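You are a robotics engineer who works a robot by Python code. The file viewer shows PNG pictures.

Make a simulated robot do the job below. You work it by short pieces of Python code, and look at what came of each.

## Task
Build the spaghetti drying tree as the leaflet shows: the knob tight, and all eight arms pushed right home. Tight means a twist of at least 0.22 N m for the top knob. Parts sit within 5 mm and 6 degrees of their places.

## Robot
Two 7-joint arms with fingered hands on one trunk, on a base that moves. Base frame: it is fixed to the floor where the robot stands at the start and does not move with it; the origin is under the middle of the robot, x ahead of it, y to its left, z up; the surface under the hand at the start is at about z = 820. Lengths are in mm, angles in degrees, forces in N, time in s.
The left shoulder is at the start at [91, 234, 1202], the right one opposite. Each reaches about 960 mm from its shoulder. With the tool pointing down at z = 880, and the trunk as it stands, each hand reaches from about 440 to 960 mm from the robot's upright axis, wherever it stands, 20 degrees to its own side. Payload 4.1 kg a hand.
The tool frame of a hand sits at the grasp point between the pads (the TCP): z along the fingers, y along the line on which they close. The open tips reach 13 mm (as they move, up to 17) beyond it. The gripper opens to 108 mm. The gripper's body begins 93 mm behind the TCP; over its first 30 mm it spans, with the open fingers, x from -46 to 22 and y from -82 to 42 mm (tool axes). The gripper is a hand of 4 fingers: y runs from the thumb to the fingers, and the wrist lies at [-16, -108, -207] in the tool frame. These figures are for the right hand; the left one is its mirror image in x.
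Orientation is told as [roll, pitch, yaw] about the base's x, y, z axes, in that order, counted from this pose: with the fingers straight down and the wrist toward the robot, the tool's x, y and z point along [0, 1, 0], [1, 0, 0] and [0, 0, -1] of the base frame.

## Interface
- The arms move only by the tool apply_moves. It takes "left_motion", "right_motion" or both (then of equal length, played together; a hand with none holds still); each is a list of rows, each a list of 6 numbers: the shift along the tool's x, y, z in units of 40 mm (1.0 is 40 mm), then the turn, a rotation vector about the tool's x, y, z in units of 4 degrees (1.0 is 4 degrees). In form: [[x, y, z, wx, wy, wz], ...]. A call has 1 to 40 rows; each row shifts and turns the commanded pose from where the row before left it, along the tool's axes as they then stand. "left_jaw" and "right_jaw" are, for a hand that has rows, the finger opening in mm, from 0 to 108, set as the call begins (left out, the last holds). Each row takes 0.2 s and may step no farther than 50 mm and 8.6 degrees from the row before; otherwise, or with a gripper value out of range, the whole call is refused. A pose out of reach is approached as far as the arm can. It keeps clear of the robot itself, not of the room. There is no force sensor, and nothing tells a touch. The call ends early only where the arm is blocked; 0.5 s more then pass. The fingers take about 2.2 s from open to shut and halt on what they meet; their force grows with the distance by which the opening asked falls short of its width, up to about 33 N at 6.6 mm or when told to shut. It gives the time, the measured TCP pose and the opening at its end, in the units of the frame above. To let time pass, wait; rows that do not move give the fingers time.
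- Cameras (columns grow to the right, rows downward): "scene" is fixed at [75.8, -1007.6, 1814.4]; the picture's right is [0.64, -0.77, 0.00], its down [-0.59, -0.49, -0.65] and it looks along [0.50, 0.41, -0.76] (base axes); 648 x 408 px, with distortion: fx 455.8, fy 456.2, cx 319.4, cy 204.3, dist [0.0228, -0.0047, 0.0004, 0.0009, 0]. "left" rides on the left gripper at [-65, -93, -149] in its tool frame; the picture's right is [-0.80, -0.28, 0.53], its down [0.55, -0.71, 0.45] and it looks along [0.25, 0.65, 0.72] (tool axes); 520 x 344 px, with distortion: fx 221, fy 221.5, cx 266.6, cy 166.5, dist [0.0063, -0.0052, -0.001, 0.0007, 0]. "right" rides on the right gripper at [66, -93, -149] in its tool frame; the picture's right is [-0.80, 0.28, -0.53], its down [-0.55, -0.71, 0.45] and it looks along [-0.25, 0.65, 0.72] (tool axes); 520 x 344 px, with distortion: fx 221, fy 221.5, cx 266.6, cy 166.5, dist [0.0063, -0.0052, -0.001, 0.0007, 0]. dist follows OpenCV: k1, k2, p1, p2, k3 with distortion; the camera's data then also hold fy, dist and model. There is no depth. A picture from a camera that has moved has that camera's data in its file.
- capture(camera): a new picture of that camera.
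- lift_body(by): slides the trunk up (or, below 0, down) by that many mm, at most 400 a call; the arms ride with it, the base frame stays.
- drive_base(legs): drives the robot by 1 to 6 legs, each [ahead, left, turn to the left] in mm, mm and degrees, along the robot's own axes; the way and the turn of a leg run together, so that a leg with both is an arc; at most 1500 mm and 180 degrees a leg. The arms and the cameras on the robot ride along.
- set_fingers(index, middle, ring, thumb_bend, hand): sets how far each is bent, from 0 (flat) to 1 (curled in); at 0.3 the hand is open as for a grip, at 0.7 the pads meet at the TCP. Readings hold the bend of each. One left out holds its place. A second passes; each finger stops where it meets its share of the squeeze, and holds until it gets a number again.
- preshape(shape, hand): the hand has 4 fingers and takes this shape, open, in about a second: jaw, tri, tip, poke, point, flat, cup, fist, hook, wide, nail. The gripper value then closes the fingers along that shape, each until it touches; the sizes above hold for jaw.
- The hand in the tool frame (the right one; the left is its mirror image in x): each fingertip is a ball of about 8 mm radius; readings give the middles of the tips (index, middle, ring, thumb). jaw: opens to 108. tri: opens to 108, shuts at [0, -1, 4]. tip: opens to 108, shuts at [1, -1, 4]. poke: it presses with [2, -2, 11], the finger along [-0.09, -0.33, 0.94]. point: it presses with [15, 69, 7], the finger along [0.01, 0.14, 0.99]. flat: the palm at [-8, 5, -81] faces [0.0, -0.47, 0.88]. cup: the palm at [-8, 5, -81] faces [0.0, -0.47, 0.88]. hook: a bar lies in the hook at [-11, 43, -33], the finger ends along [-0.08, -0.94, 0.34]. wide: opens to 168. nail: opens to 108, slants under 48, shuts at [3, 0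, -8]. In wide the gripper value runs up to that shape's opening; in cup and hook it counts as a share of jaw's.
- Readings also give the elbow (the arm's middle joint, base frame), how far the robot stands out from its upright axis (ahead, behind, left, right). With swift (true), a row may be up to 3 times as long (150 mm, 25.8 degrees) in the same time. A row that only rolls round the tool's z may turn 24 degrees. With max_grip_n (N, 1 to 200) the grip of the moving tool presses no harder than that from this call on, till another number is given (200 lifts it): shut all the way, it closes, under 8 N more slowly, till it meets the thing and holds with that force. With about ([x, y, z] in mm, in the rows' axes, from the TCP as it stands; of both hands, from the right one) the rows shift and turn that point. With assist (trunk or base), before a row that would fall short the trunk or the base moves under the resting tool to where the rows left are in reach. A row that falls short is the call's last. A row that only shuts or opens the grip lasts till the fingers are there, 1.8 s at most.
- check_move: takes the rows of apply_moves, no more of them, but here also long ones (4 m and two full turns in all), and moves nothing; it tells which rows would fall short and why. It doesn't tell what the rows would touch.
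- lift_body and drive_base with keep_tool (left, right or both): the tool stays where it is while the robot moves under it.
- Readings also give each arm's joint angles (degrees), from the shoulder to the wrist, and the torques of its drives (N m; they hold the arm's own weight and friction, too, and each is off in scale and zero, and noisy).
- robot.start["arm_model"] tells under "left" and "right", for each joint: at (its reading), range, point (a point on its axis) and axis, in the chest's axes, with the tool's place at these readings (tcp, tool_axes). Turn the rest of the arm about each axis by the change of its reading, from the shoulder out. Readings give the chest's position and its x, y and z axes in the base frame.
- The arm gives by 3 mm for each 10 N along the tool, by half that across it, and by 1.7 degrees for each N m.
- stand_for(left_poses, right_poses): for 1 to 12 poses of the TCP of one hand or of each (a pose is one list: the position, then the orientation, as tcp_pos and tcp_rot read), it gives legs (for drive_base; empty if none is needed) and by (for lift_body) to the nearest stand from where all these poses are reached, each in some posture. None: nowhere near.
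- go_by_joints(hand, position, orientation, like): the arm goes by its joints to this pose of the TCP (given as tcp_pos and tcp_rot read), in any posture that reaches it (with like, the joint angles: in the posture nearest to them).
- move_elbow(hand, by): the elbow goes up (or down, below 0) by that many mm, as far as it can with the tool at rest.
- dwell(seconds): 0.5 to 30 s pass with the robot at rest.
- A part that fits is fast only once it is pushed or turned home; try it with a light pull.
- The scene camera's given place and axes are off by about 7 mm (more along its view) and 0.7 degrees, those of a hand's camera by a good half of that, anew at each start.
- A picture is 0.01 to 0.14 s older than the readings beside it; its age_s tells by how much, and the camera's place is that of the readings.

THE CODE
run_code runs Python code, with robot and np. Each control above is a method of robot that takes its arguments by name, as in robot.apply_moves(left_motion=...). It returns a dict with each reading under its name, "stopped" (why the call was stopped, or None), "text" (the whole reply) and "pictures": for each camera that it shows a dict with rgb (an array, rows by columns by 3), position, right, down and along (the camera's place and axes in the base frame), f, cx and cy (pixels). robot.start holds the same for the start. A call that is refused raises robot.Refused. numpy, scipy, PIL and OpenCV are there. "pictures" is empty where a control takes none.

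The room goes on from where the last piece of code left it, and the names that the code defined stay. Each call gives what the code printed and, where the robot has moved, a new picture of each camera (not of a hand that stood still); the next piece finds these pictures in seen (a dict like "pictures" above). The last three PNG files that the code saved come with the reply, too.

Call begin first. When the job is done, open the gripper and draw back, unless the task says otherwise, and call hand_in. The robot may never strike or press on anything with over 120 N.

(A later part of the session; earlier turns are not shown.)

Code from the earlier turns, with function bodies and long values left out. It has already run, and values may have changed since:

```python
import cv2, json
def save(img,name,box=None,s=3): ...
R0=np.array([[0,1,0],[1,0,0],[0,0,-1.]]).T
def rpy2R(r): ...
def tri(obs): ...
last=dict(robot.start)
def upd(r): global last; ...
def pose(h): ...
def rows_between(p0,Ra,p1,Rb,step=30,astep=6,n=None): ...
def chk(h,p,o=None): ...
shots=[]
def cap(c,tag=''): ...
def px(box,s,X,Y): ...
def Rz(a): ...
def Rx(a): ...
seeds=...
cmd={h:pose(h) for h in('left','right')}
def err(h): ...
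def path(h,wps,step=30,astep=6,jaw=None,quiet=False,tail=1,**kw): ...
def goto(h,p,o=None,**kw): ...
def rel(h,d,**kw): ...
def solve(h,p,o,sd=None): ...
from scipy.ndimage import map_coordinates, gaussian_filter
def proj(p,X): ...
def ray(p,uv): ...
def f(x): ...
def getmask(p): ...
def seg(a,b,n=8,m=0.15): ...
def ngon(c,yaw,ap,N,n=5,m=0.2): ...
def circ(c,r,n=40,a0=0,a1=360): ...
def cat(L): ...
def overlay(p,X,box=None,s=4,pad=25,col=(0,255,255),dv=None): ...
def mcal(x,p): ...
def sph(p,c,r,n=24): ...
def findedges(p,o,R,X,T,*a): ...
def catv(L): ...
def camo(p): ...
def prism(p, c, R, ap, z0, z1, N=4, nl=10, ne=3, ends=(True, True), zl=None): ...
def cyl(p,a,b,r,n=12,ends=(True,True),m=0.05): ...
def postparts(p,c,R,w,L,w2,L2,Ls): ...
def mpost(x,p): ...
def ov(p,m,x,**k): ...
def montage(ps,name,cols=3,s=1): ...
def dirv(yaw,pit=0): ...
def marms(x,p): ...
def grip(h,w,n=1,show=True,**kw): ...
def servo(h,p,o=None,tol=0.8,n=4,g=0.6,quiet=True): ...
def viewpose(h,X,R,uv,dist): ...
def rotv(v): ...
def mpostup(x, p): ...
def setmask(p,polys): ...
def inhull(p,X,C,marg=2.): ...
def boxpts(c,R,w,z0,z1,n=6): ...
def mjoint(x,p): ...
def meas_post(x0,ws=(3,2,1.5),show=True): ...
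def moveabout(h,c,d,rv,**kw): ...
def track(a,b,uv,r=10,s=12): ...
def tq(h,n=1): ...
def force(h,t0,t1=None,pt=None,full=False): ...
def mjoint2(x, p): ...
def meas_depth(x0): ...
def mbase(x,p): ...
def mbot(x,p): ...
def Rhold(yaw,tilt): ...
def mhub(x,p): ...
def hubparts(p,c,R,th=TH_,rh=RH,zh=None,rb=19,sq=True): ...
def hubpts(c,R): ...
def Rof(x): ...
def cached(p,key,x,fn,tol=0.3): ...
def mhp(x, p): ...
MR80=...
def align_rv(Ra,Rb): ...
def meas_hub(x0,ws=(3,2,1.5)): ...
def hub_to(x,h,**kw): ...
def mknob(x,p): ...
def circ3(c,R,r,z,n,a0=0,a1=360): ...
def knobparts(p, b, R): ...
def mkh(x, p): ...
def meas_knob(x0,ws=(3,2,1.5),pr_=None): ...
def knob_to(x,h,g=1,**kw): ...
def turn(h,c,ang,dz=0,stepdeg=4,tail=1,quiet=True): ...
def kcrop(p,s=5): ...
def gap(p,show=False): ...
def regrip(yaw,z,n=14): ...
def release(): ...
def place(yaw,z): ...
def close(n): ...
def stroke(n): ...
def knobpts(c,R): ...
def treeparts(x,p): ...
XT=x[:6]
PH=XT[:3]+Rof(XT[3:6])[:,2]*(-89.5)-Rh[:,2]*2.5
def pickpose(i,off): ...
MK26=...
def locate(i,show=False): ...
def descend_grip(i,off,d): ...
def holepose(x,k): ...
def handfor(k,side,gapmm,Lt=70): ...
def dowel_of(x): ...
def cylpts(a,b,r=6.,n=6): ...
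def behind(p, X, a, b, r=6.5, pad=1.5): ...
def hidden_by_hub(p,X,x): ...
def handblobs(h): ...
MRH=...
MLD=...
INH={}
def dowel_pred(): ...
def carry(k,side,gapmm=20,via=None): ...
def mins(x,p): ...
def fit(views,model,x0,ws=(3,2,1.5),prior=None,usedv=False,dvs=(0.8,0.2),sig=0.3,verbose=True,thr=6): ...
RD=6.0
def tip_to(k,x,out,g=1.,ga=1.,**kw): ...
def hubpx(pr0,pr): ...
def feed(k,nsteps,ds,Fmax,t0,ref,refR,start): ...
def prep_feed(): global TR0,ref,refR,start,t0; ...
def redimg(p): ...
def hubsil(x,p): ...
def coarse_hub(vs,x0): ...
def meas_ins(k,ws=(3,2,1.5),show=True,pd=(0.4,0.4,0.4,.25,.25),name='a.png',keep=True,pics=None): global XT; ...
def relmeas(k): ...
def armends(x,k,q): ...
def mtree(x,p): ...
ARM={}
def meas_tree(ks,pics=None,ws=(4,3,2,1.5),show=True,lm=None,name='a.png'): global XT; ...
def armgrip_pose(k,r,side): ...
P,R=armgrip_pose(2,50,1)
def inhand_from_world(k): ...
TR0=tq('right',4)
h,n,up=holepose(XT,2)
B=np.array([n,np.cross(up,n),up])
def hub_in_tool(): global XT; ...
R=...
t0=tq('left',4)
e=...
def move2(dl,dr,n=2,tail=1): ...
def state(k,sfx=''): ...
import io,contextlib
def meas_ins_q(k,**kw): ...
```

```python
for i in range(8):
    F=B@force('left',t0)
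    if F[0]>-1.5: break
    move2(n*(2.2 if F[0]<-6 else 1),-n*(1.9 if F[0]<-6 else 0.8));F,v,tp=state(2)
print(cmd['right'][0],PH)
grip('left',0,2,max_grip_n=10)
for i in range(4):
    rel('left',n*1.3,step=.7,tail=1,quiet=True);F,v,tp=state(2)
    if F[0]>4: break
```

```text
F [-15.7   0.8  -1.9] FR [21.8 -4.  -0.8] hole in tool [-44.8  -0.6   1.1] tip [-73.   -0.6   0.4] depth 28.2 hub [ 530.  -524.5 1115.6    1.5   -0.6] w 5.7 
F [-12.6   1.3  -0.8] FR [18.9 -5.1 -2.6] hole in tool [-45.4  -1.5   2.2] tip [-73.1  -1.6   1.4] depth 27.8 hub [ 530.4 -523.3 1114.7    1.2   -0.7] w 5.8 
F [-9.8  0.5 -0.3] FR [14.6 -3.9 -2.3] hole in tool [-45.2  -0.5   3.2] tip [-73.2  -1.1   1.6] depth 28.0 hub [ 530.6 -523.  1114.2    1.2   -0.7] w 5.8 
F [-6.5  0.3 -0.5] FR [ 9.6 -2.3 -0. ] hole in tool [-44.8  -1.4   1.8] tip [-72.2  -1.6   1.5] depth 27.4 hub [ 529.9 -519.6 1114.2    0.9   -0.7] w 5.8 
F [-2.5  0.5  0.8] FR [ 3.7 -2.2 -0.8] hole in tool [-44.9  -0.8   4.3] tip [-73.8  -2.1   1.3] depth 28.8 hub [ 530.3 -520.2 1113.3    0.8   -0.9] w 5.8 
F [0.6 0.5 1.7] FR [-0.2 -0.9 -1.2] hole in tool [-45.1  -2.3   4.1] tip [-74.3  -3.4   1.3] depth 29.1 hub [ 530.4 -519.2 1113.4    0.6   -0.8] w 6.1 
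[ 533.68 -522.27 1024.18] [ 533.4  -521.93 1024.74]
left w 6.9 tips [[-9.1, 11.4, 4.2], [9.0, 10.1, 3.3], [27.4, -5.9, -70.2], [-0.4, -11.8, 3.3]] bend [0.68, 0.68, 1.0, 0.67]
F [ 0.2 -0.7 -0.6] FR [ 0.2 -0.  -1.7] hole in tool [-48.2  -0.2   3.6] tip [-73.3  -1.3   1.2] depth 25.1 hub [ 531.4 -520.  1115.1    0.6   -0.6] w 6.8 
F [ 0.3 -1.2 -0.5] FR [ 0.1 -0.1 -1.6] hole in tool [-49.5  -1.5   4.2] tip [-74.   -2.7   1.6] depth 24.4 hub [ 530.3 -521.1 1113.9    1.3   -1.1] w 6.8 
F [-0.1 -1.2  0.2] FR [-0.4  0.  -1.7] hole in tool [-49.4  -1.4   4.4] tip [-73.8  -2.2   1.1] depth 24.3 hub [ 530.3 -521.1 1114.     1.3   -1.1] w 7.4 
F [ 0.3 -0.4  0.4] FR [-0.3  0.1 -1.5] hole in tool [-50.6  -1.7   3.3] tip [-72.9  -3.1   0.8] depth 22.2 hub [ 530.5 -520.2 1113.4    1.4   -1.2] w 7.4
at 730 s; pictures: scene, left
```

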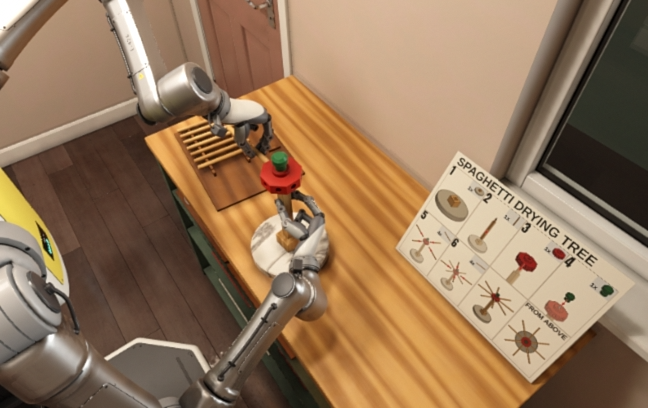

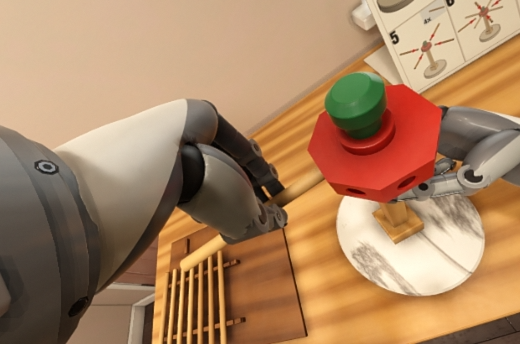

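```python
for i in range(8):
    rel('left',-n*1.5,step=.75,tail=1,quiet=True);F=B@force('left',t0,tq('left',2));print(F.round(1),end=' ')
    if F[0]<-4: break
grip('left',30,2,show=False);rel('left',[0,0,45],step=8,tail=1)
def avgcap(c,n=10):
    ps=[cap(c) for i in range(n)];p=ps[-1];del shots[-n:-1];A=np.mean([q['rgb'].astype(float) for q in ps],0);p['avg']=A;p['rgb']=np.clip(A+.5,0,255).astype(np.uint8);return p
pr=avgcap('right',12)
def enh(p,box,s=12,top=50): return np.clip(cv2.resize(p['avg'][box[1]:box[3],box[0]:box[2]],None,fx=s,fy=s,interpolation=cv2.INTER_CUBIC)/top,0,1)**0.8*255
montage([enh(pr,(125,120,200,210)).astype(np.uint8)],'a.png',1)
```

```text
[-0.6 -1.3 -0.8] [-0.2 -0.2  0.7] [-0.2 -0.9  0. ] [ 0.  -0.5 -0.5] [-0.9 -1.2 -0.7] [-1.9 -1.5 -0.9] [-3.2  0.1 -0.3] [-4.4  0.8 -0.5] left pos [547.0, -439.7, 1152.3] rot [0.2, 0.0, -11.7] err [-0.1  0.7 -0.3] [ 0.2 -0.  -0. ] w 30.3 q [ 114   42 -103  127   65  -72  119] t 742.8
at 743 s; pictures: scene, left, a.png
```

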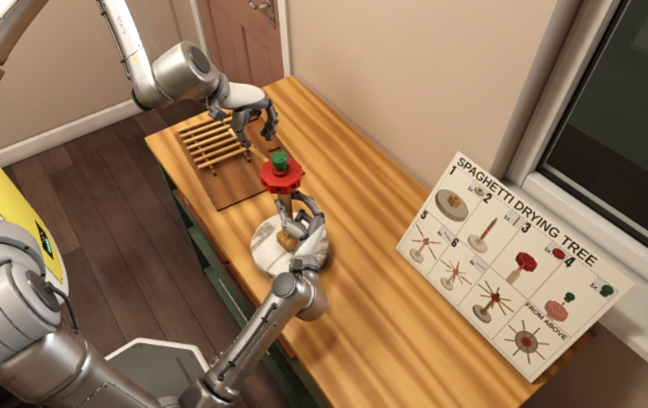

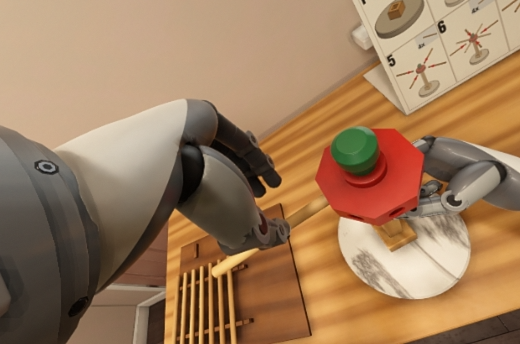

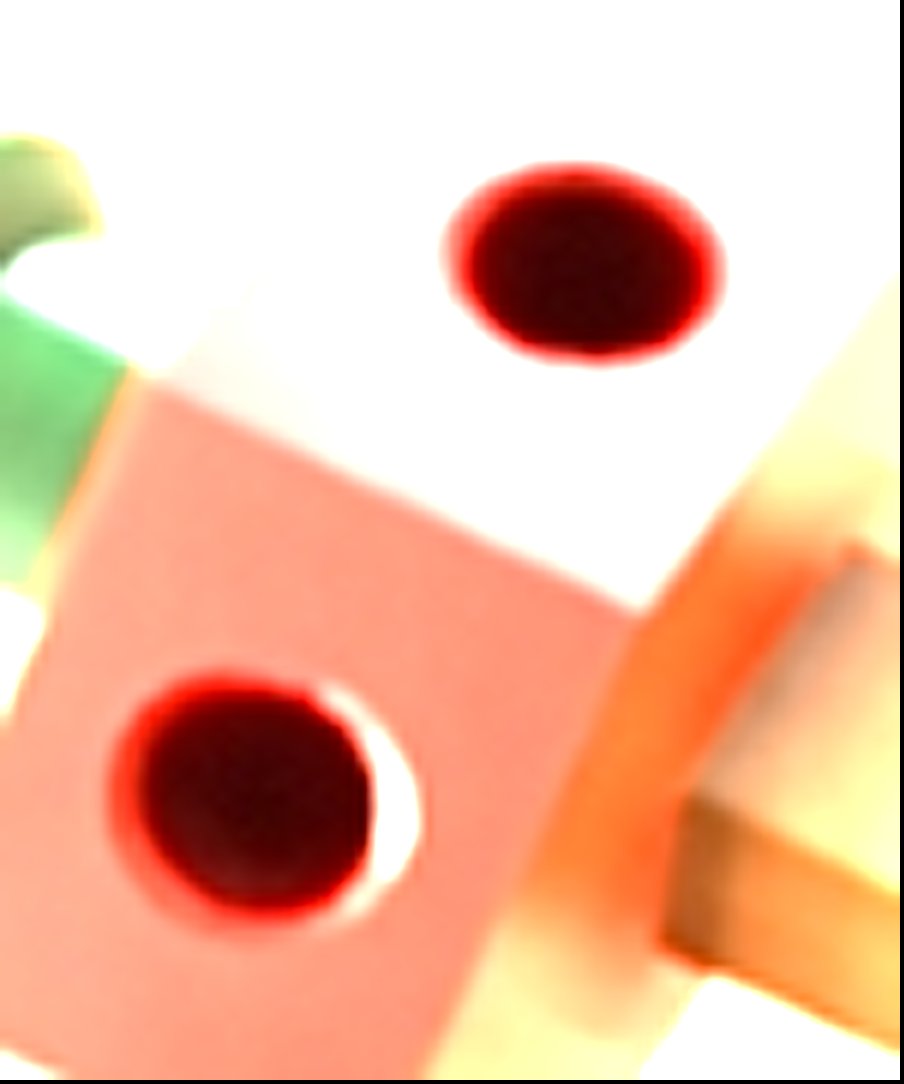

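```python
grip('right',70,2)
Rv=Rhold(-18,0);goto('right',np.r_[XT[:2],1038]+Rv[:,2]*10,Rv,step=8,astep=3,tail=2)
pr=avgcap('right',20);setmask(pr,[MR80]);pr['ks']=[]
X0=coarse_hub([pr],XT);x,sd=fit([pr],treeparts,X0,ws=(3,2,1.5),prior=[3,3,3,1,1,2]);xr=x[:6]
hh,nn,uu=holepose(xr,5);c=proj(pr,hh)[0].astype(int);box=(c[0]-18,c[1]-18,c[0]+18,c[1]+18);print(np.degrees(np.arccos((camo(pr)-hh)@nn/np.linalg.norm(camo(pr)-hh))),np.linalg.norm(camo(pr)-hh))
A=pr['avg'][box[1]:box[3],box[0]:box[2]];print(A[8:28,8:28,0].round().astype(int))
im=enh(pr,box,20,45).astype(np.uint8);im2=im.copy()
for dep,col in((0,(255,255,255)),(25,(0,255,255)),(32,(0,255,0))):
    t=np.linspace(0,2*np.pi,30)[:,None];C=hh-nn*dep+6.2*(uu*np.cos(t)+np.cross(uu,nn)*np.sin(t))
    for u in proj(pr,C): w=((u-box[:2]+.5)*20).astype(int);cv2.circle(im2,(int(w[0]),int(w[1])),2,col,-1)
montage([im,im2],'a.png',2)
```

```text
right w 69.5 tips [[9.1, 42.3, 4.1], [-8.3, 43.1, 4.5], [-26.8, -6.9, -60.3], [-5.5, -43.2, 3.5]] bend [0.44, 0.44, 0.95, 0.44]
right pos [533.4, -509.2, 1040.1] rot [90.2, -0.1, -17.9] err [-0.1  1.4  2.1] [ 0.2 -0.2  0.1] w 69.6 q [  3  20 -12 122  67 -37  52] t 746.5
x [ 530.51 -520.5  1114.61   -0.44    0.54  -10.94] 
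sd [0.24 0.22 0.15 0.17 0.23 0.19] [(63, 0.09)]
6.126049049384624 122.47039660764203
[[115 115 113 107  99  89  80  75  72  74  78  85  93 102 110 117 119 119 118 117]
 [113 110 102  88  76  65  56  49  44  43  45  52  61  75  92 106 115 120 120 118]
 [106  93  77  64  54  42  32  24  20  18  18  22  28  39  54  73  94 111 120 122]
 [ 91  72  56  46  36  24  14  10   8   8   8   8  10  14  22  36  56  82 107 122]
 [ 71  54  42  33  22  12   7   6   5   5   5   5   6   7   9  14  25  47  79 110]
 [ 57  43  34  25  15   8   5   4   4   4   4   5   5   5   5   7  11  23  47  83]
 [ 49  37  30  22  12   6   5   4   4   5   5   5   5   5   5   5   7  11  23  53]
 [ 44  34  29  20  10   6   4   4   5   5   5   5   5   5   5   5   6   7  13  31]
 [ 39  32  28  19   9   5   4   4   5   5   5   5   5   5   5   5   5   6   9  17]
 [ 36  31  26  18  10   6   4   4   4   5   5   5   5   5   5   5   5   5   7  11]
 [ 35  30  27  19  10   6   5   4   4   5   5   5   5   5   5   5   5   5   6   8]
 [ 34  30  27  21  12   7   5   4   4   5   5   5   5   5   5   5   5   5   6   7]
 [ 35  30  27  22  15   9   5   4   4   5   5   5   5   5   5   5   5   5   6   8]
 [ 35  29  27  24  19  12   7   5   5   5   5   5   5   5   5   5   5   5   7  10]
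 [ 37  29  28  26  23  17  11   7   6   5   5   5   5   5   5   5   5   7   9  16]
 [ 42  30  28  27  26  22  17  12   8   7   6   6   5   6   6   6   7  10  16  26]
 [ 51  35  29  28  28  26  23  19  14  12   9   8   8   8   8  10  12  18  25  39]
 [ 64  43  32  29  29  28  26  24  21  19  17  15  14  14  16  18  22  27  35  58]
 [ 78  56  39  31  29  29  28  26  25  24  24  24  25  25  26  27  30  35  48  86]
 [ 91  77  57  40  32  29  28  27  27  28  29  30  29  30  32  33  36  47  77 122]]
at 747 s; pictures: scene, right, a.png
```

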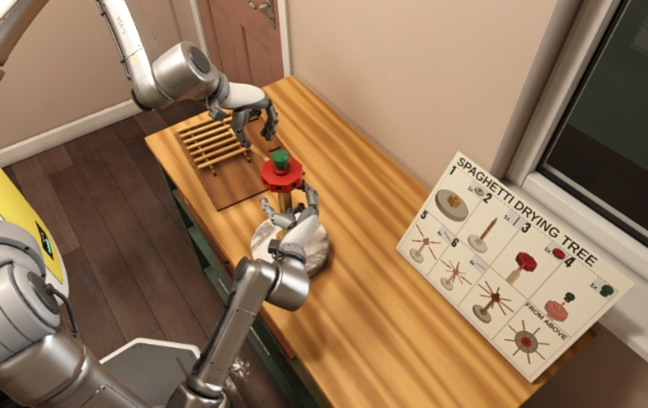

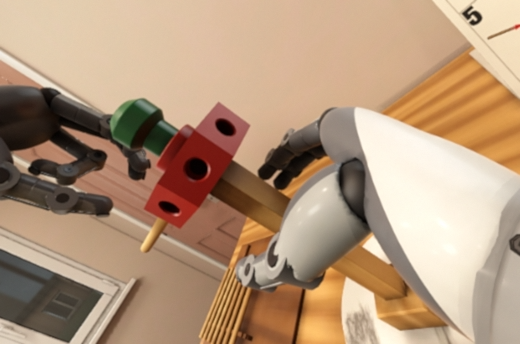

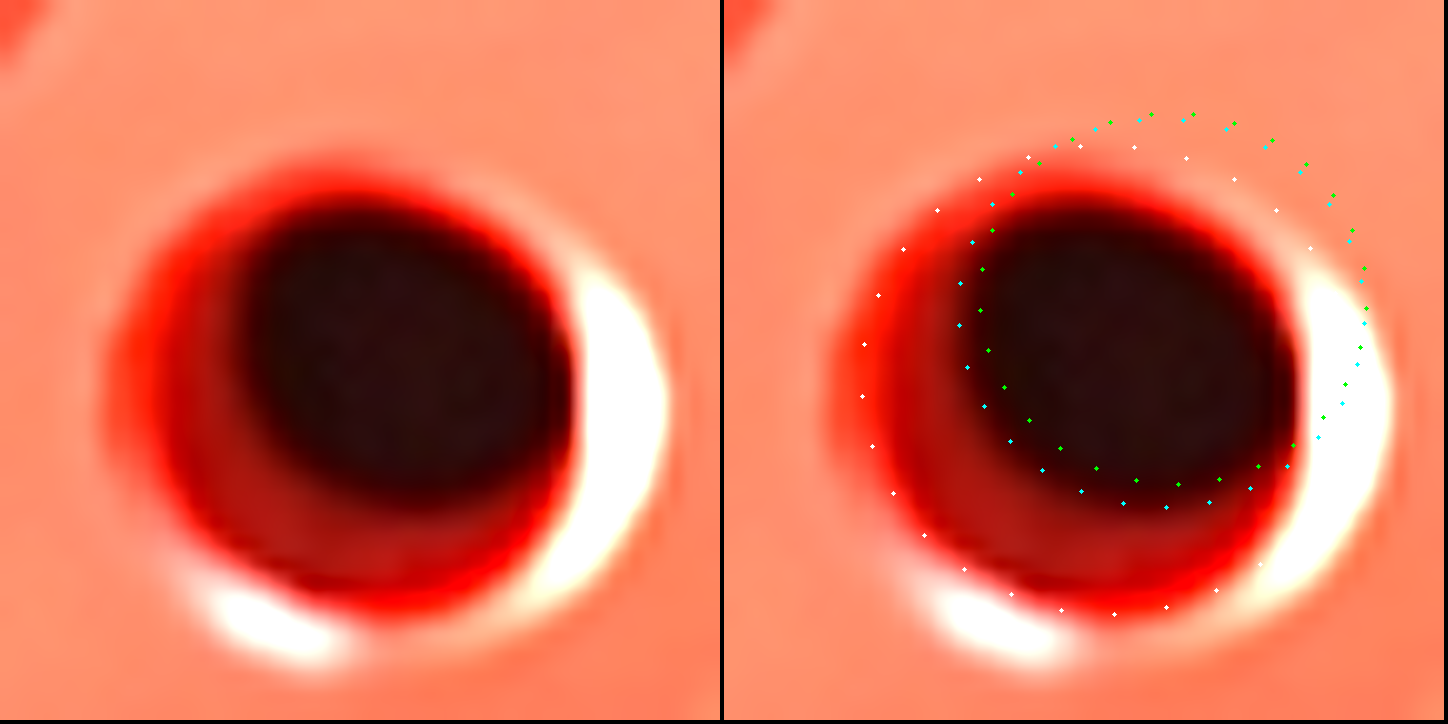

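```python
hv=[pr]
for yaw,z in((-33,1038),(-24,1020),(-24,1056)):
    Rv=Rhold(yaw,0);goto('right',np.r_[XT[:2],z]+Rv[:,2]*10,Rv,step=8,astep=4,tail=2,quiet=True);p=avgcap('right',12);setmask(p,[MR80]);hv.append(p)
ims=[];E=[]
for p in hv:
    X0=coarse_hub([p],xr);x,sd=fit([p],treeparts,X0,ws=(3,2,1.5),prior=[3,3,3,1,1,2],verbose=False);p['xh']=x[:6]
    hh,nn,uu=holepose(x[:6],5);o=camo(p);v=(o-hh)/np.linalg.norm(o-hh);lat=v-nn*(v@nn);w=-lat/np.linalg.norm(lat);s=np.cross(nn,w)
    # visible wall is on the side away from the camera: sample along its length
    ds=np.arange(8,45,.25);prof=0
    for a in np.radians(np.arange(-30,31,10)):
        uv=proj(p,hh-nn*ds[:,None]+6.2*(w*np.cos(a)+s*np.sin(a)));prof=prof+map_coordinates(p['avg'][...,0],[uv[:,1],uv[:,0]],order=3)/7
    g=np.gradient(gaussian_filter(prof,3));m=ds>14;print('angle %.1f'%np.degrees(np.arccos(v@nn)),'edge at depth',ds[m][g[m].argmin()],prof[::12].round(0))
    c=proj(p,hh)[0].astype(int);ims.append(enh(p,(c[0]-18,c[1]-18,c[0]+18,c[1]+18),11,45).astype(np.uint8))
montage(ims,'a.png',4)
```

```text
angle 6.2 edge at depth 21.75 [29. 28. 27. 24. 20. 14. 10.  7.  6.  5.  5.  5.  5.]
angle 12.4 edge at depth 28.0 [35. 21. 20. 20. 20. 18. 15. 10.  6.  5.  4.  4.  4.]
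angle 7.6 edge at depth 27.25 [34. 29. 27. 27. 25. 23. 18. 13.  9.  6.  5.  5.  5.]
angle 6.1 edge at depth 32.0 [51. 34. 28. 27. 27. 26. 24. 21. 18. 14. 11.  9.  8.]
at 751 s; pictures: scene, right, a.png
```

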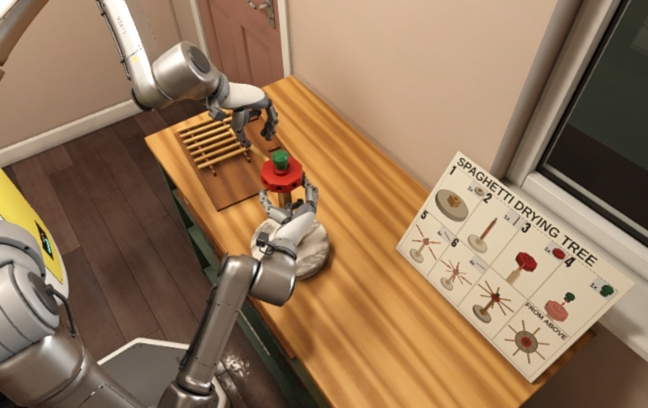

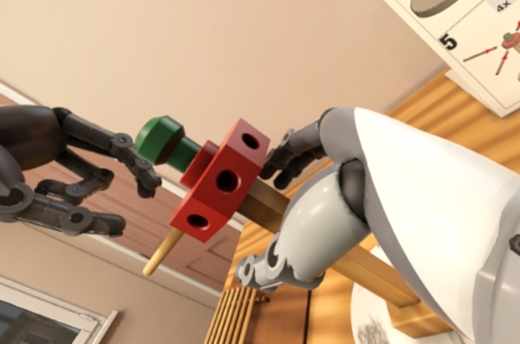

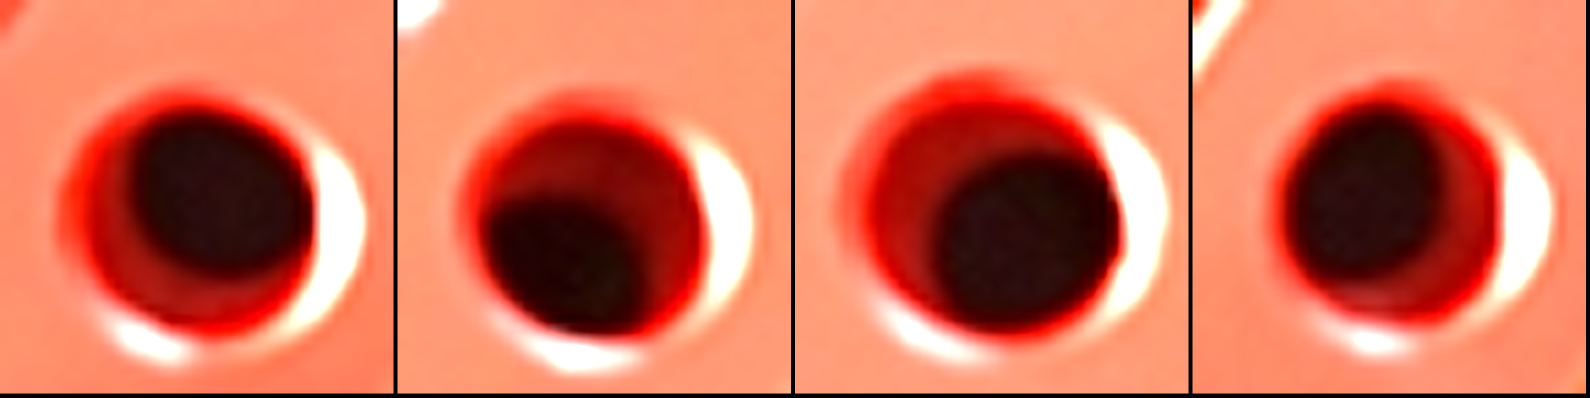

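```python
Rv=Rhold(-24,0);goto('right',np.r_[XT[:2],1050]-Rv[:,2]*95,Rv,step=12,astep=4,quiet=True)
upd(robot.preshape(shape='poke',hand='right'));print(last['right_fingertips'])
h6,n6,_=holepose(XT,6);RRp=Rhold(-26,4);PKR=np.array([2,-2,11.]);PKL=np.array([-2,-2,11.])
goto('right',h6+n6*25-RRp@PKR,RRp,step=10,astep=3,tail=2)
h2,e2,d2=armends(XT,2,[24.5,0,-1.1]);RLp=Rz(2)@Rx(-94)@R0;PL=e2+d2*30-RLp@PKL;print(e2,PL)
rel('left',[15,80,30],step=20,quiet=True)
upd(robot.preshape(shape='poke',hand='left'));print(last['left_fingertips'])
for s in seeds[:4]:
    m,q,pts=solve('left',PL,RLp,[s]);print(int(m),np.round(q),pts[3].round(),pts[5].round())
print(chk('left',PL+[10,20,70],RLp)['text'])
```

```text
[[3.0, 1.4, 4.2], [-10.0, -4.0, -45.8], [-26.1, -7.5, -54.0], [5.8, -2.3, -40.6]]
right pos [515.3, -595.5, 1096.5] rot [94.4, 0.2, -26.0] err [-0.1  1.  -0. ] [ 0.4  0.  -0. ] w 0.2 q [  1  31  -8 128  64 -28  68] t 756.7
[ 566.85 -326.21 1103.83] [ 573.98 -285.83 1101.35]
[[-1.6, 6.3, 5.2], [9.8, -3.4, -47.8], [26.2, -7.9, -54.3], [-6.0, -1.8, -42.9]]
13 [ -1.  32. -19. 130.  32. -21.  93.] [200. 107. 958.] [ 459.  -84. 1071.]
10 [ 30.  71. -54. 134. 135.  31.  22.] [ 355.  221. 1186.] [ 459.  -84. 1071.]
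20 [  2.  41. -28. 124.  -2. -10. 131.] [227. 148. 992.] [ 459.  -84. 1071.]
18 [  2.  40. -27. 126.   5. -12. 123.] [222. 143. 986.] [ 459.  -84. 1071.]
every row is in reach
left fingertips at the last pose, as now bent (base frame): [[590.0, -270.0, 1173.0], [578.0, -218.0, 1159.0], [574.0, -214.0, 1140.0], [581.0, -222.0, 1174.0]]
at 760 s; pictures: scene, right, left
```

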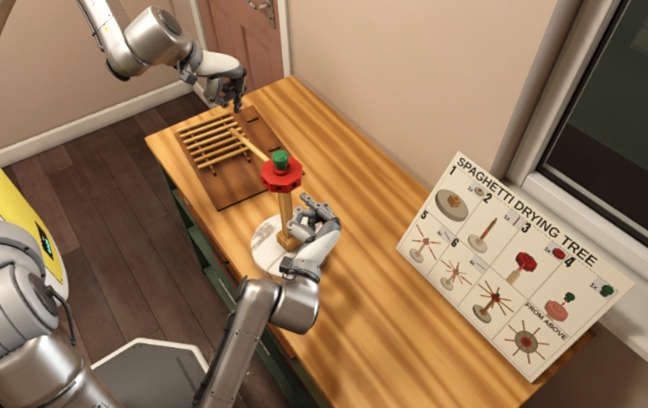

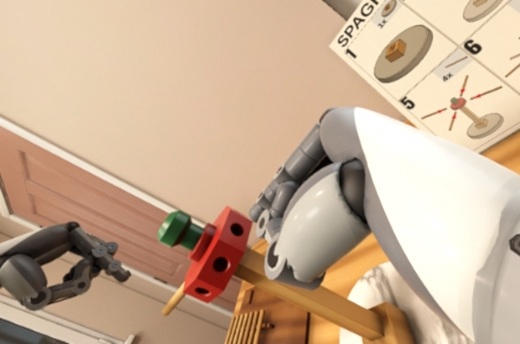

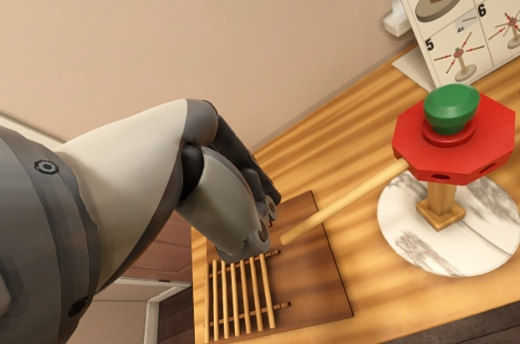

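```python
pA=cap('left');pR=cap('right');setmask(pR,[MRH]);ARM[2]=np.array([24.5,0,-1.1]);XT=np.r_[xr[:3],0,0,-11]
x=meas_tree([2],pics=[pA,pR],ws=(2.5,2,1.5),show=False)
h2,e2,d2=armends(XT,2,ARM[2]);print(e2)
def tipw(h,i=0): t,R=pose(h);return t+R@np.array(last[h+'_fingertips'][i])
fl=np.array(last['left_fingertips'][0]);PL=e2+d2*30-RLp@fl
path('left',[(PL+[10,20,70],RLp),(PL+[5,20,0],None),(PL,None)],step=15,astep=4,tail=2)
fr=np.array(last['right_fingertips'][0]);h6,n6,_=holepose(XT,6);goto('right',h6+n6*18-RRp@fr,RRp,step=5,tail=2)
pl,pr=cap('left'),cap('right');print(tipw('left')-e2,tipw('right')-h6)
montage([overlay(p,np.vstack([sph(p,tipw('left'),8)[0],sph(p,tipw('right'),8)[0],e2,h6]),s=4,pad=40) for p in(pl,pr)],'a.png',2)
```

```text
hub [ 534.1 -519.2 1113.1    0.2    0.3  -11.7] [(79, 0.17), (127, 0.23)]
  arm 2 depth, side deg, up deg [21.2  1.2 -2.3] sd [2.3 0.2 0.2]
[ 571.35 -322.52 1095.23]
left pos [570.3, -287.6, 1090.6] rot [-93.9, 0.3, 2.2] err [-0.   0.6 -1.6] [0.1 0.3 0.2] w 0.0 q [  2  42 -30 120 -22  -6 151] t 766.9
right pos [520.6, -580.7, 1099.7] rot [94.3, 0.2, -26.0] err [0.7 0.1 1.4] [ 0.4  0.  -0. ] w 0.2 q [  2  28  -9 128  60 -30  69] t 768.7
[ 0.16 32.71 -2.37] [ -2.94 -17.54   1.35]
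at 769 s; pictures: scene, right, left, a.png
```

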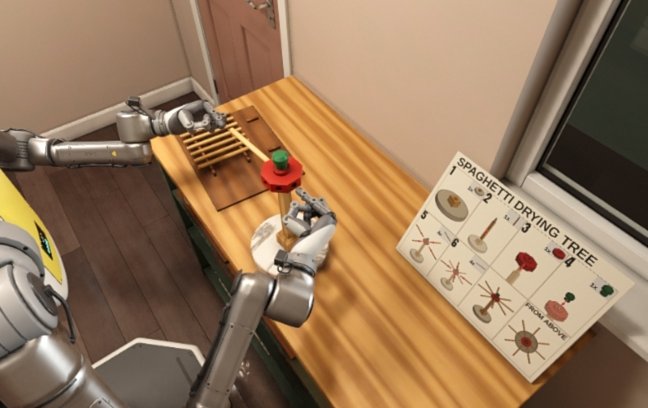

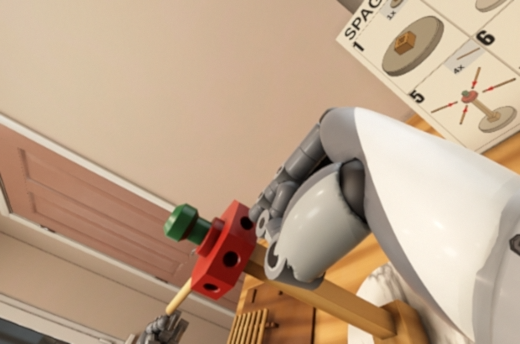

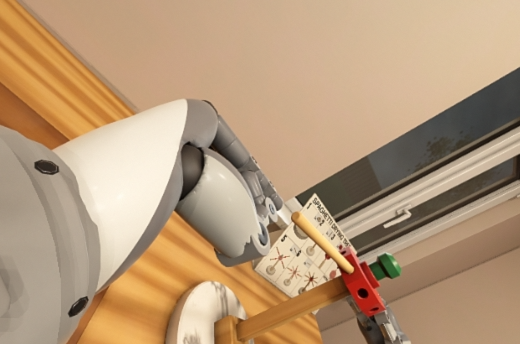

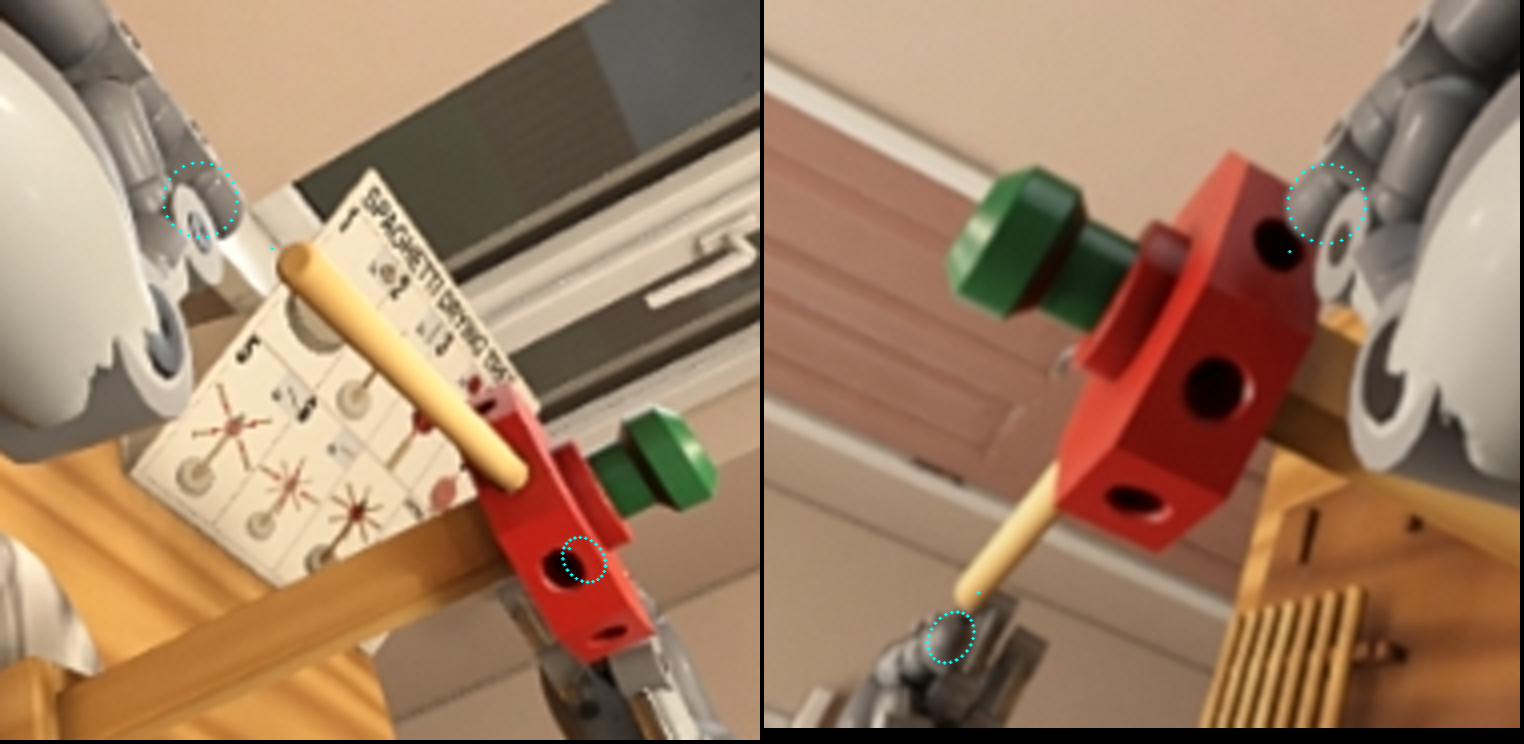

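```python
setmask(pl,[MLD]);setmask(pr,[MRH]);pr['blobs']=[]
ARM[2]=np.array([24.5,0,-1.]);XT=np.r_[532,-520,1114.5,0,0,-11]
x=meas_tree([2],pics=[pl,pr,pA],ws=(4,3,2,1.5))
h2,e2,d2=armends(XT,2,ARM[2]);B=np.array([d2,np.cross([0,0,1],d2),[0,0,1]]);print(e2,B@(tipw('left')-e2))
D=cv2.Rodrigues(np.radians(pr['dv'][3:]))[0];t=pr['tcp'][0];tr_=t+D@(tipw('right')-t)+pr['dv'][:3];h6,n6,_=holepose(XT,6);print(B@(tr_-h6),pr['dv'])
```

```text
hub [ 533.2 -520.1 1115.4   -0.1    0.2  -11.5] [(120, 0.26), (101, 0.1), (78, 0.15)]
  arm 2 depth, side deg, up deg [20.5  1.1 -2.1] sd [0.7 0.2 0.1]
[ 570.24 -322.73 1096.98] [32.74  4.7  -4.11]
[-20.31   2.51  -1.01] [-4.04 -2.97  0.15 -0.02  0.09 -0.32]
at 769 s; pictures: a.png
```

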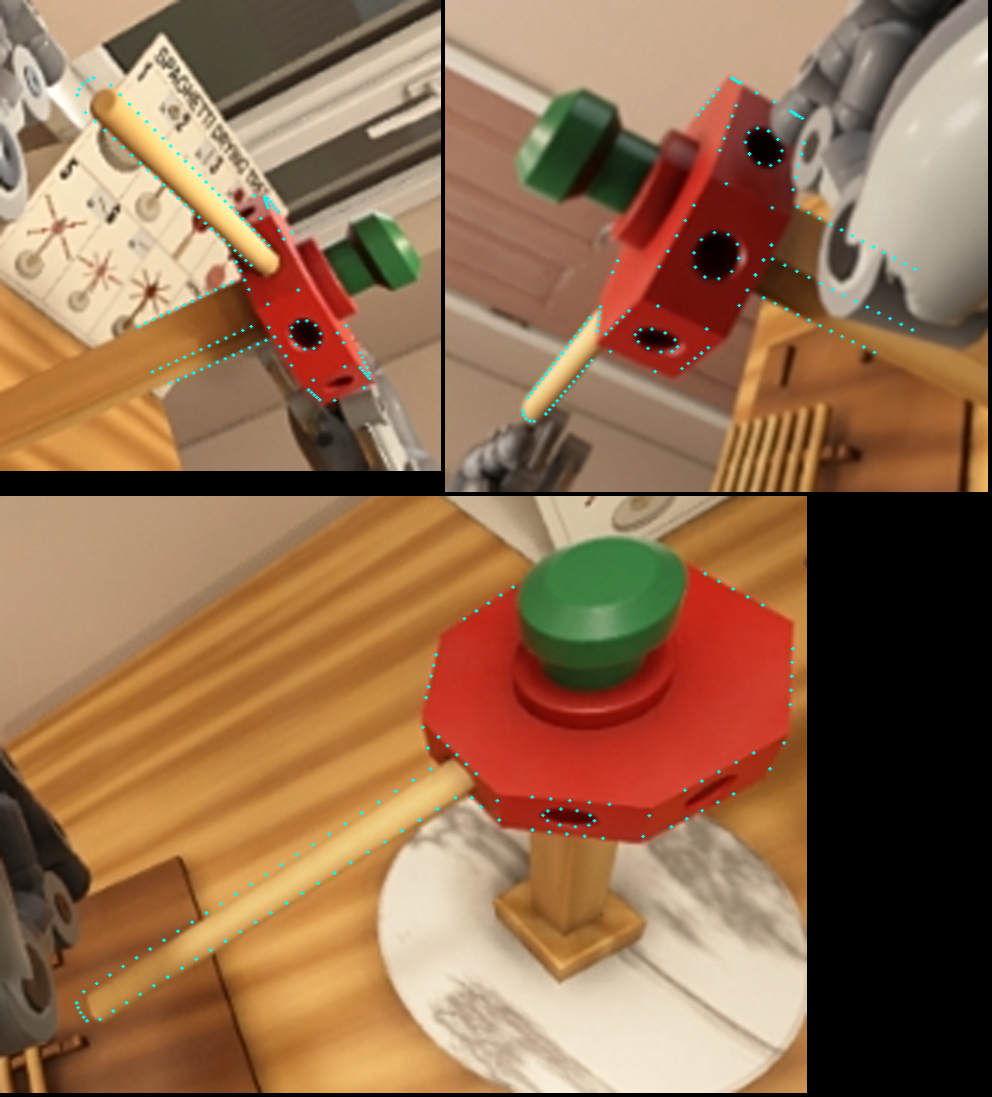

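```python
def escore(p,X,T,v,capv=18):
    if '_g' not in p:
        im=gaussian_filter(p['rgb'].astype(float),(0.7,0.7,0));p['_g']=np.gradient(im,axis=1),np.gradient(im,axis=0)
    uv=proj(p,X);t=proj(p,X+T*.5)-uv;t/=np.linalg.norm(t,axis=1)[:,None]+1e-9;H,W=p['rgb'].shape[:2]
    ok=v&(uv[:,0]>2)&(uv[:,0]<W-3)&(uv[:,1]>2)&(uv[:,1]<H-3);ok[ok]&=getmask(p)[uv[ok,1].astype(int),uv[ok,0].astype(int)]>0
    if not ok.any(): return 0.
    u=uv[ok];t=t[ok];gx=cv2.remap(p['_g'][0].astype(np.float32) if p['_g'][0].dtype!=np.float32 else p['_g'][0],u[:,:1].astype(np.float32),u[:,1:].astype(np.float32),cv2.INTER_LINEAR)[:,0]
    if p['_g'][0].dtype!=np.float32: p['_g']=tuple(g.astype(np.float32) for g in p['_g'])
    gy=cv2.remap(p['_g'][1],u[:,:1].astype(np.float32),u[:,1:].astype(np.float32),cv2.INTER_LINEAR)[:,0]
    g=np.linalg.norm(-t[:,1:]*gx+t[:,:1]*gy,axis=1);return (capv*np.tanh(g/capv)).sum()
def search_arm(pics,x,k,q0):
    vis=[]
    for p in pics:
        h,e,d=armends(x,k,q0);X,T,v=catv(cyl(p,h+d*3,e,RD,24,ends=(False,True),m=0.02));v=~hidden_by_hub(p,X,x)
        for A,B_,r in p.get('blobs',[]): v&=~behind(p,X,A,B_,r)
        vis.append(v)
    def sc(q,part):
        h,e,d=armends(x,k,q);s=0
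        for p,v in zip(pics,vis):
            X,T,_=catv(cyl(p,h+d*3,e,RD,24,ends=(False,True),m=0.02));m=v.copy()
            if part=='side': m[48:]=False
            else: m[:48]=False
            s+=escore(p,X,T,m)
        return s
    G=[(q0[0]+2,a,b) for a in np.arange(-2.4,2.5,.3) for b in np.arange(-2.7,1.6,.3)];q=np.array(max(G,key=lambda q:sc(q,'side')))
    ds=np.arange(15,30,.4);S=[sc((d,q[1],q[2]),'end') for d in ds];q[0]=ds[int(np.argmax(S))];return q
def meas_tree(ks,pics=None,ws=(1.5,1.2),show=True,lm=None,name='a.png',search=None,s=None):
    global XT
    if pics is None:
        pl,pr=cap('left'),cap('right');pr['blobs']=handblobs('left');pics=[pl,pr]
    for p in pics:
        if 'mask' not in p: setmask(p,[(lm or MK26) if p['cam']=='left' else MRH])
        p['dvs']=(.01,.003) if p is pics[0] else (1.5,.3)
        for kk in('dv','_otree','_otr'): p.pop(kk,None)
    XT=coarse_hub(pics,XT)
    def mh(x,p):
        X,T,v=treeparts(x,p)
        def occ():
            vh=np.ones(len(X),bool)
            for k in ks: h,e,d=armends(x,k,[25,0,-1]);vh&=~behind(p,X,h,e,pad=2.5)
            for A,B_,r in p.get('blobs',[]): vh&=~behind(p,X,A,B_,r)
            return vh
        return X,T,v&cached(p,'_omh',x,occ)
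    for p in pics: p.pop('_omh',None)
    x,sd=fit(pics,mh,XT,ws=(4,2.5,1.5),prior=[2.5,2.5,2,1,1,1.5],usedv=True,verbose=False,thr=5);XT=x[:6].copy()
    for j,p in enumerate(pics): p['dv']=x[6+6*j:][:6];p['ks']=ks
    for k in (ks if search is None else search): ARM[k]=search_arm(pics,XT,k,[25,0,-1])
    x0=np.r_[XT,np.ravel([ARM[k] for k in ks])];n=len(x0)
    x,sd=fit(pics,mtree,x0,ws=ws,prior=[.5,.5,.5,.2,.2,.2]+[2,1,1]*len(ks),verbose=False,thr=4)
    XT=x[:6].copy();print('hub',XT.round(1),fit.q)
    for j,k in enumerate(ks): ARM[k]=x[6+3*j:9+3*j];print('  arm',k,'depth, side deg, up deg',ARM[k].round(1),'sd',sd[6+3*j:9+3*j].round(1))
    if show: montage([ov(p,mtree,x[:n],s=s or(3 if len(ks)<3 else 2)) for p in pics],name,2)
    return x[:n]
x=meas_tree([2],pics=[pl,pr,pA])
h2,e2,d2=armends(XT,2,ARM[2]);B=np.array([d2,np.cross([0,0,1],d2),[0,0,1]]);print(e2,B@(tipw('left')-e2))
def tipcorr(p,h): D=cv2.Rodrigues(np.radians(p['dv'][3:]))[0];t=p['tcp'][0];return t+D@(tipw(h)-t)+p['dv'][:3]
h6,n6,_=holepose(XT,6);print(B@(tipcorr(pr,'right')-h6),pr['dv'])
```

```text
hub [ 533.2 -519.4 1115.2    0.2    0.4  -11.4] [(107, 0.23), (97, 0.11), (85, 0.17)]
  arm 2 depth, side deg, up deg [30.   0.5 -2.5] sd [0.3 0.1 0.1]
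[ 569.57 -331.52 1096.74] [41.45  5.95 -3.87]
[-20.53   2.34  -0.95] [-4.02 -2.4  -0.11  0.09  0.32 -0.09]
at 769 s; pictures: a.png
```

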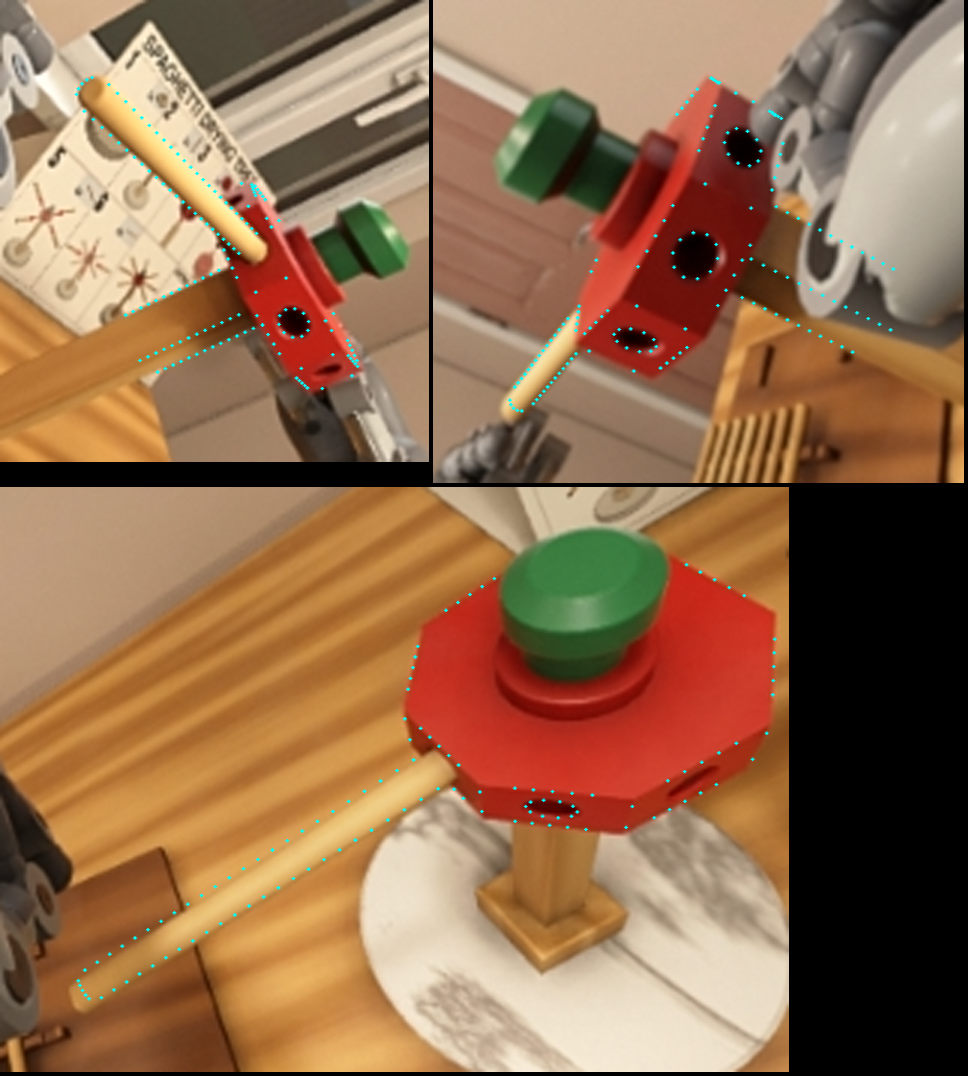

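```python
ims=[];BX=[]
for p in(pl,pr,pA):
    c=proj(p,e2+d2*5)[0].astype(int);b=(c[0]-22,c[1]-22,c[0]+22,c[1]+22);BX.append(b);ims.append(overlay(p,np.array([[0,0,0.]]),box=b,s=12))
    print(b,p['dv'],p['age_s'])
montage(ims,'a.png',3)
```

```text
(np.int64(270), np.int64(192), np.int64(314), np.int64(236)) [ 0.  0. -0.  0. -0.  0.] 0.045
(np.int64(149), np.int64(284), np.int64(193), np.int64(328)) [-4.02 -2.4  -0.11  0.09  0.32 -0.09] 0.021
(np.int64(260), np.int64(216), np.int64(304), np.int64(260)) [-0.52  0.1   1.54 -0.22  0.07 -0.11] 0.036
at 769 s; pictures: a.png
```

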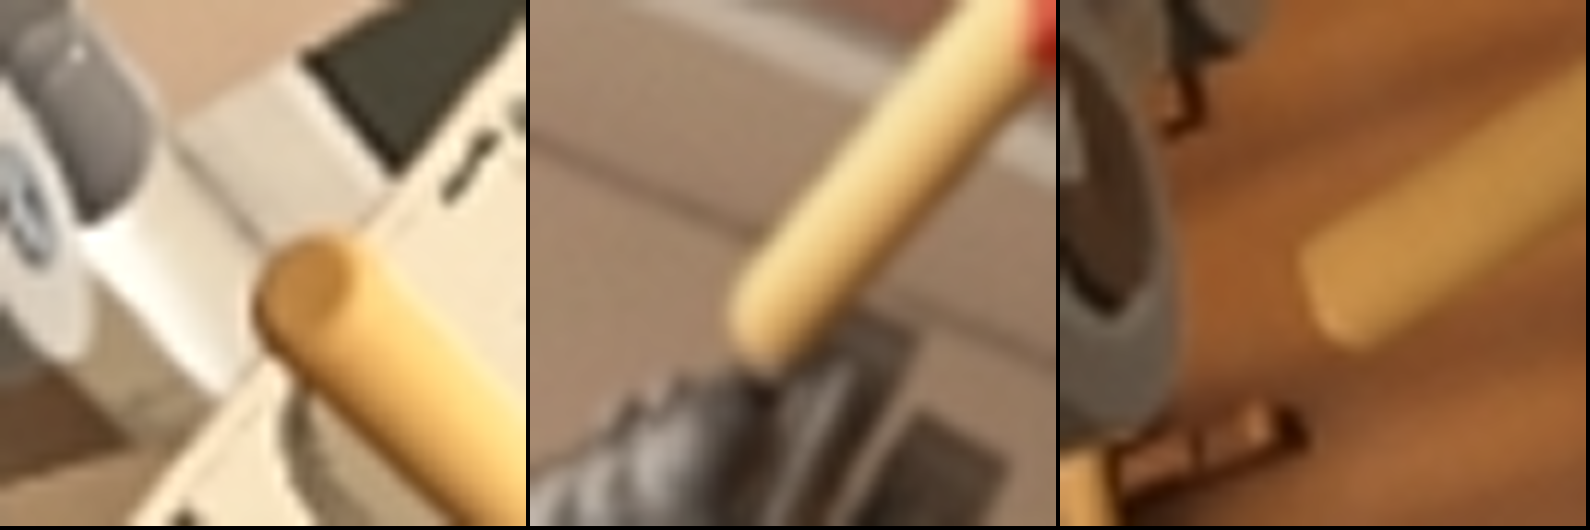

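```python
X,e_=tri([(pl,px(BX[0],12,307,284)),(pr,px(BX[1],12,240,333)),(pA,px(BX[2],12,268,298))]);h2,n2,u2=holepose(XT,2);v=np.array([n2,np.cross(u2,n2),u2])@(X-h2);print(X,e_,v,np.degrees(v[1:]/v[0]))
def m1(x,p):
    h,e,d=armends(XT,2,x[:3]);X,T,v=catv(cyl(p,h+d*3,e,x[3],24,ends=(False,True),m=0.02));return X,T,~hidden_by_hub(p,X,XT)
for vs in([pl,pr,pA],): fit(vs,m1,[179.3-v[0],*np.degrees(v[1:]/v[0]),5.3],ws=(1.5,1.2),prior=[2,1,1,1],thr=4)
RD=5.3
x=meas_tree([2],pics=[pl,pr,pA])
h2,e2,d2=armends(XT,2,ARM[2]);B=np.array([d2,np.cross([0,0,1],d2),[0,0,1]]);print(e2,B@(tipw('left')-e2))
h6,n6,_=holepose(XT,6);print(B@(tipcorr(pr,'right')-h6),pr['dv'])
```

```text
[ 566.68 -324.68 1098.43] [0.66, 1.99, 1.55] [155.23   5.62  -4.94] [ 2.07 -1.82]
x [26.32  1.51 -2.1   5.47] 
sd [0.36 0.07 0.05 0.05] [(38, 0.38), (19, 0.15), (37, 0.45)]
hub [ 533.2 -519.3 1115.3    0.2    0.4  -11.3] [(112, 0.3), (93, 0.13), (96, 0.18)]
  arm 2 depth, side deg, up deg [26.6  1.3 -2.2] sd [0.3 0.1 0.1]
[ 568.02 -327.7  1097.71] [38.07  3.19 -4.85]
[-20.54   2.67  -0.96] [-4.02 -2.4  -0.11  0.1   0.32 -0.09]
at 769 s; pictures: a.png
```

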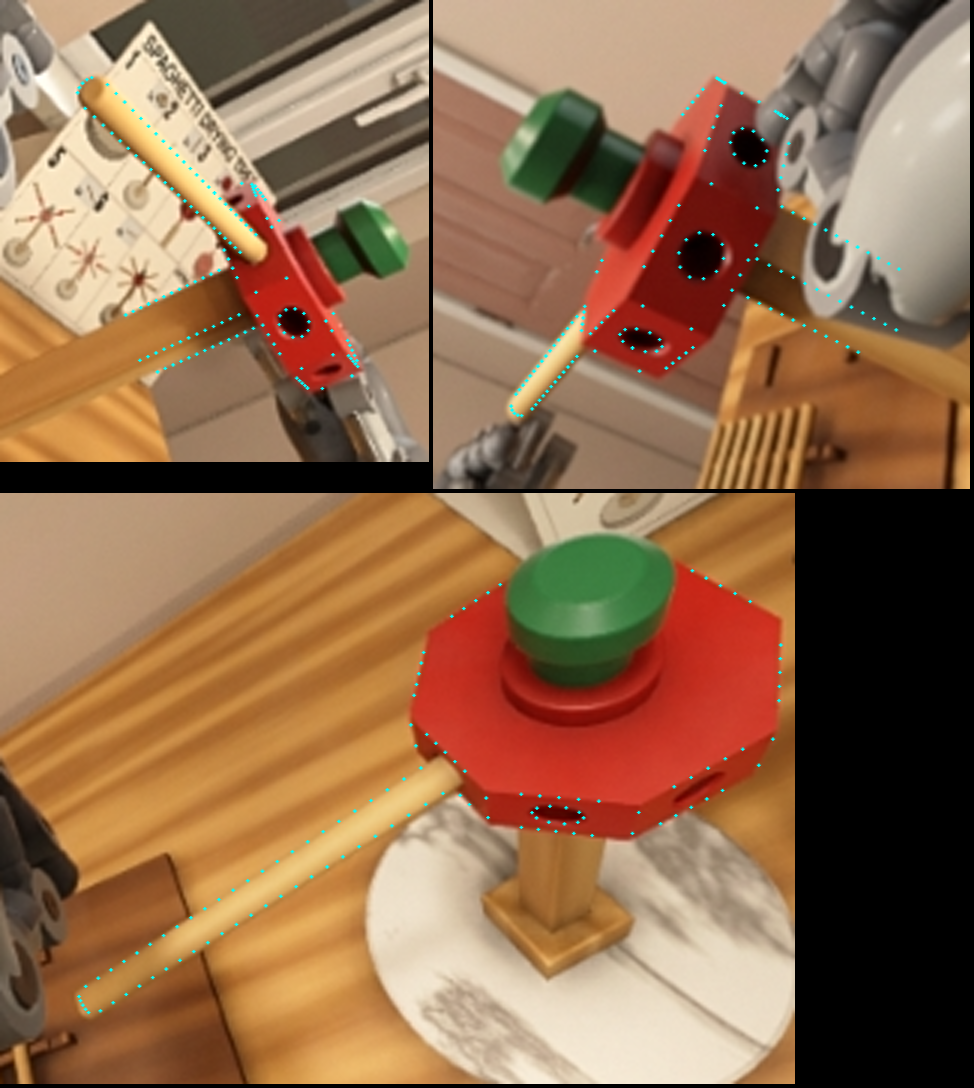

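```python
RD=5.45
E2=np.array([567.0,-325.5,1098.3]);d2=dirv(80.2,-1.5);B=np.array([d2,np.cross([0,0,1],d2),[0,0,1]])
rel('left',E2+d2*12.5-tipw('left'),step=4,tail=2)
rel('right',h6+n6*10-tipcorr(pr,'right'),step=3,tail=2)
pl,pr=cap('left'),cap('right');print(B@(tipw('left')-E2))
montage([overlay(pl,np.vstack([sph(pl,tipw('left'),8)[0],E2]),s=8,pad=35),overlay(pr,np.vstack([sph(pr,tipw('right'),8)[0],h6]),s=8,pad=35)],'a.png',2)
save(cap('scene')['rgb'],'b.png',(190,90,350,250),6)
```

```text
left pos [567.3, -311.7, 1095.7] rot [-93.9, 0.3, 2.2] err [-0.6 -0.1 -1.6] [0.1 0.3 0.2] w 0.0 q [  4  40 -32 122 -17 -11 144] t 771.2
right pos [524.6, -571.0, 1100.9] rot [94.3, 0.2, -26.0] err [ 0.5 -0.4  1.6] [ 0.4  0.  -0. ] w 0.2 q [  2  26  -9 128  58 -31  70] t 772.5
[11.45  0.65 -0.23]
at 773 s; pictures: scene, right, left, a.png, b.png
```

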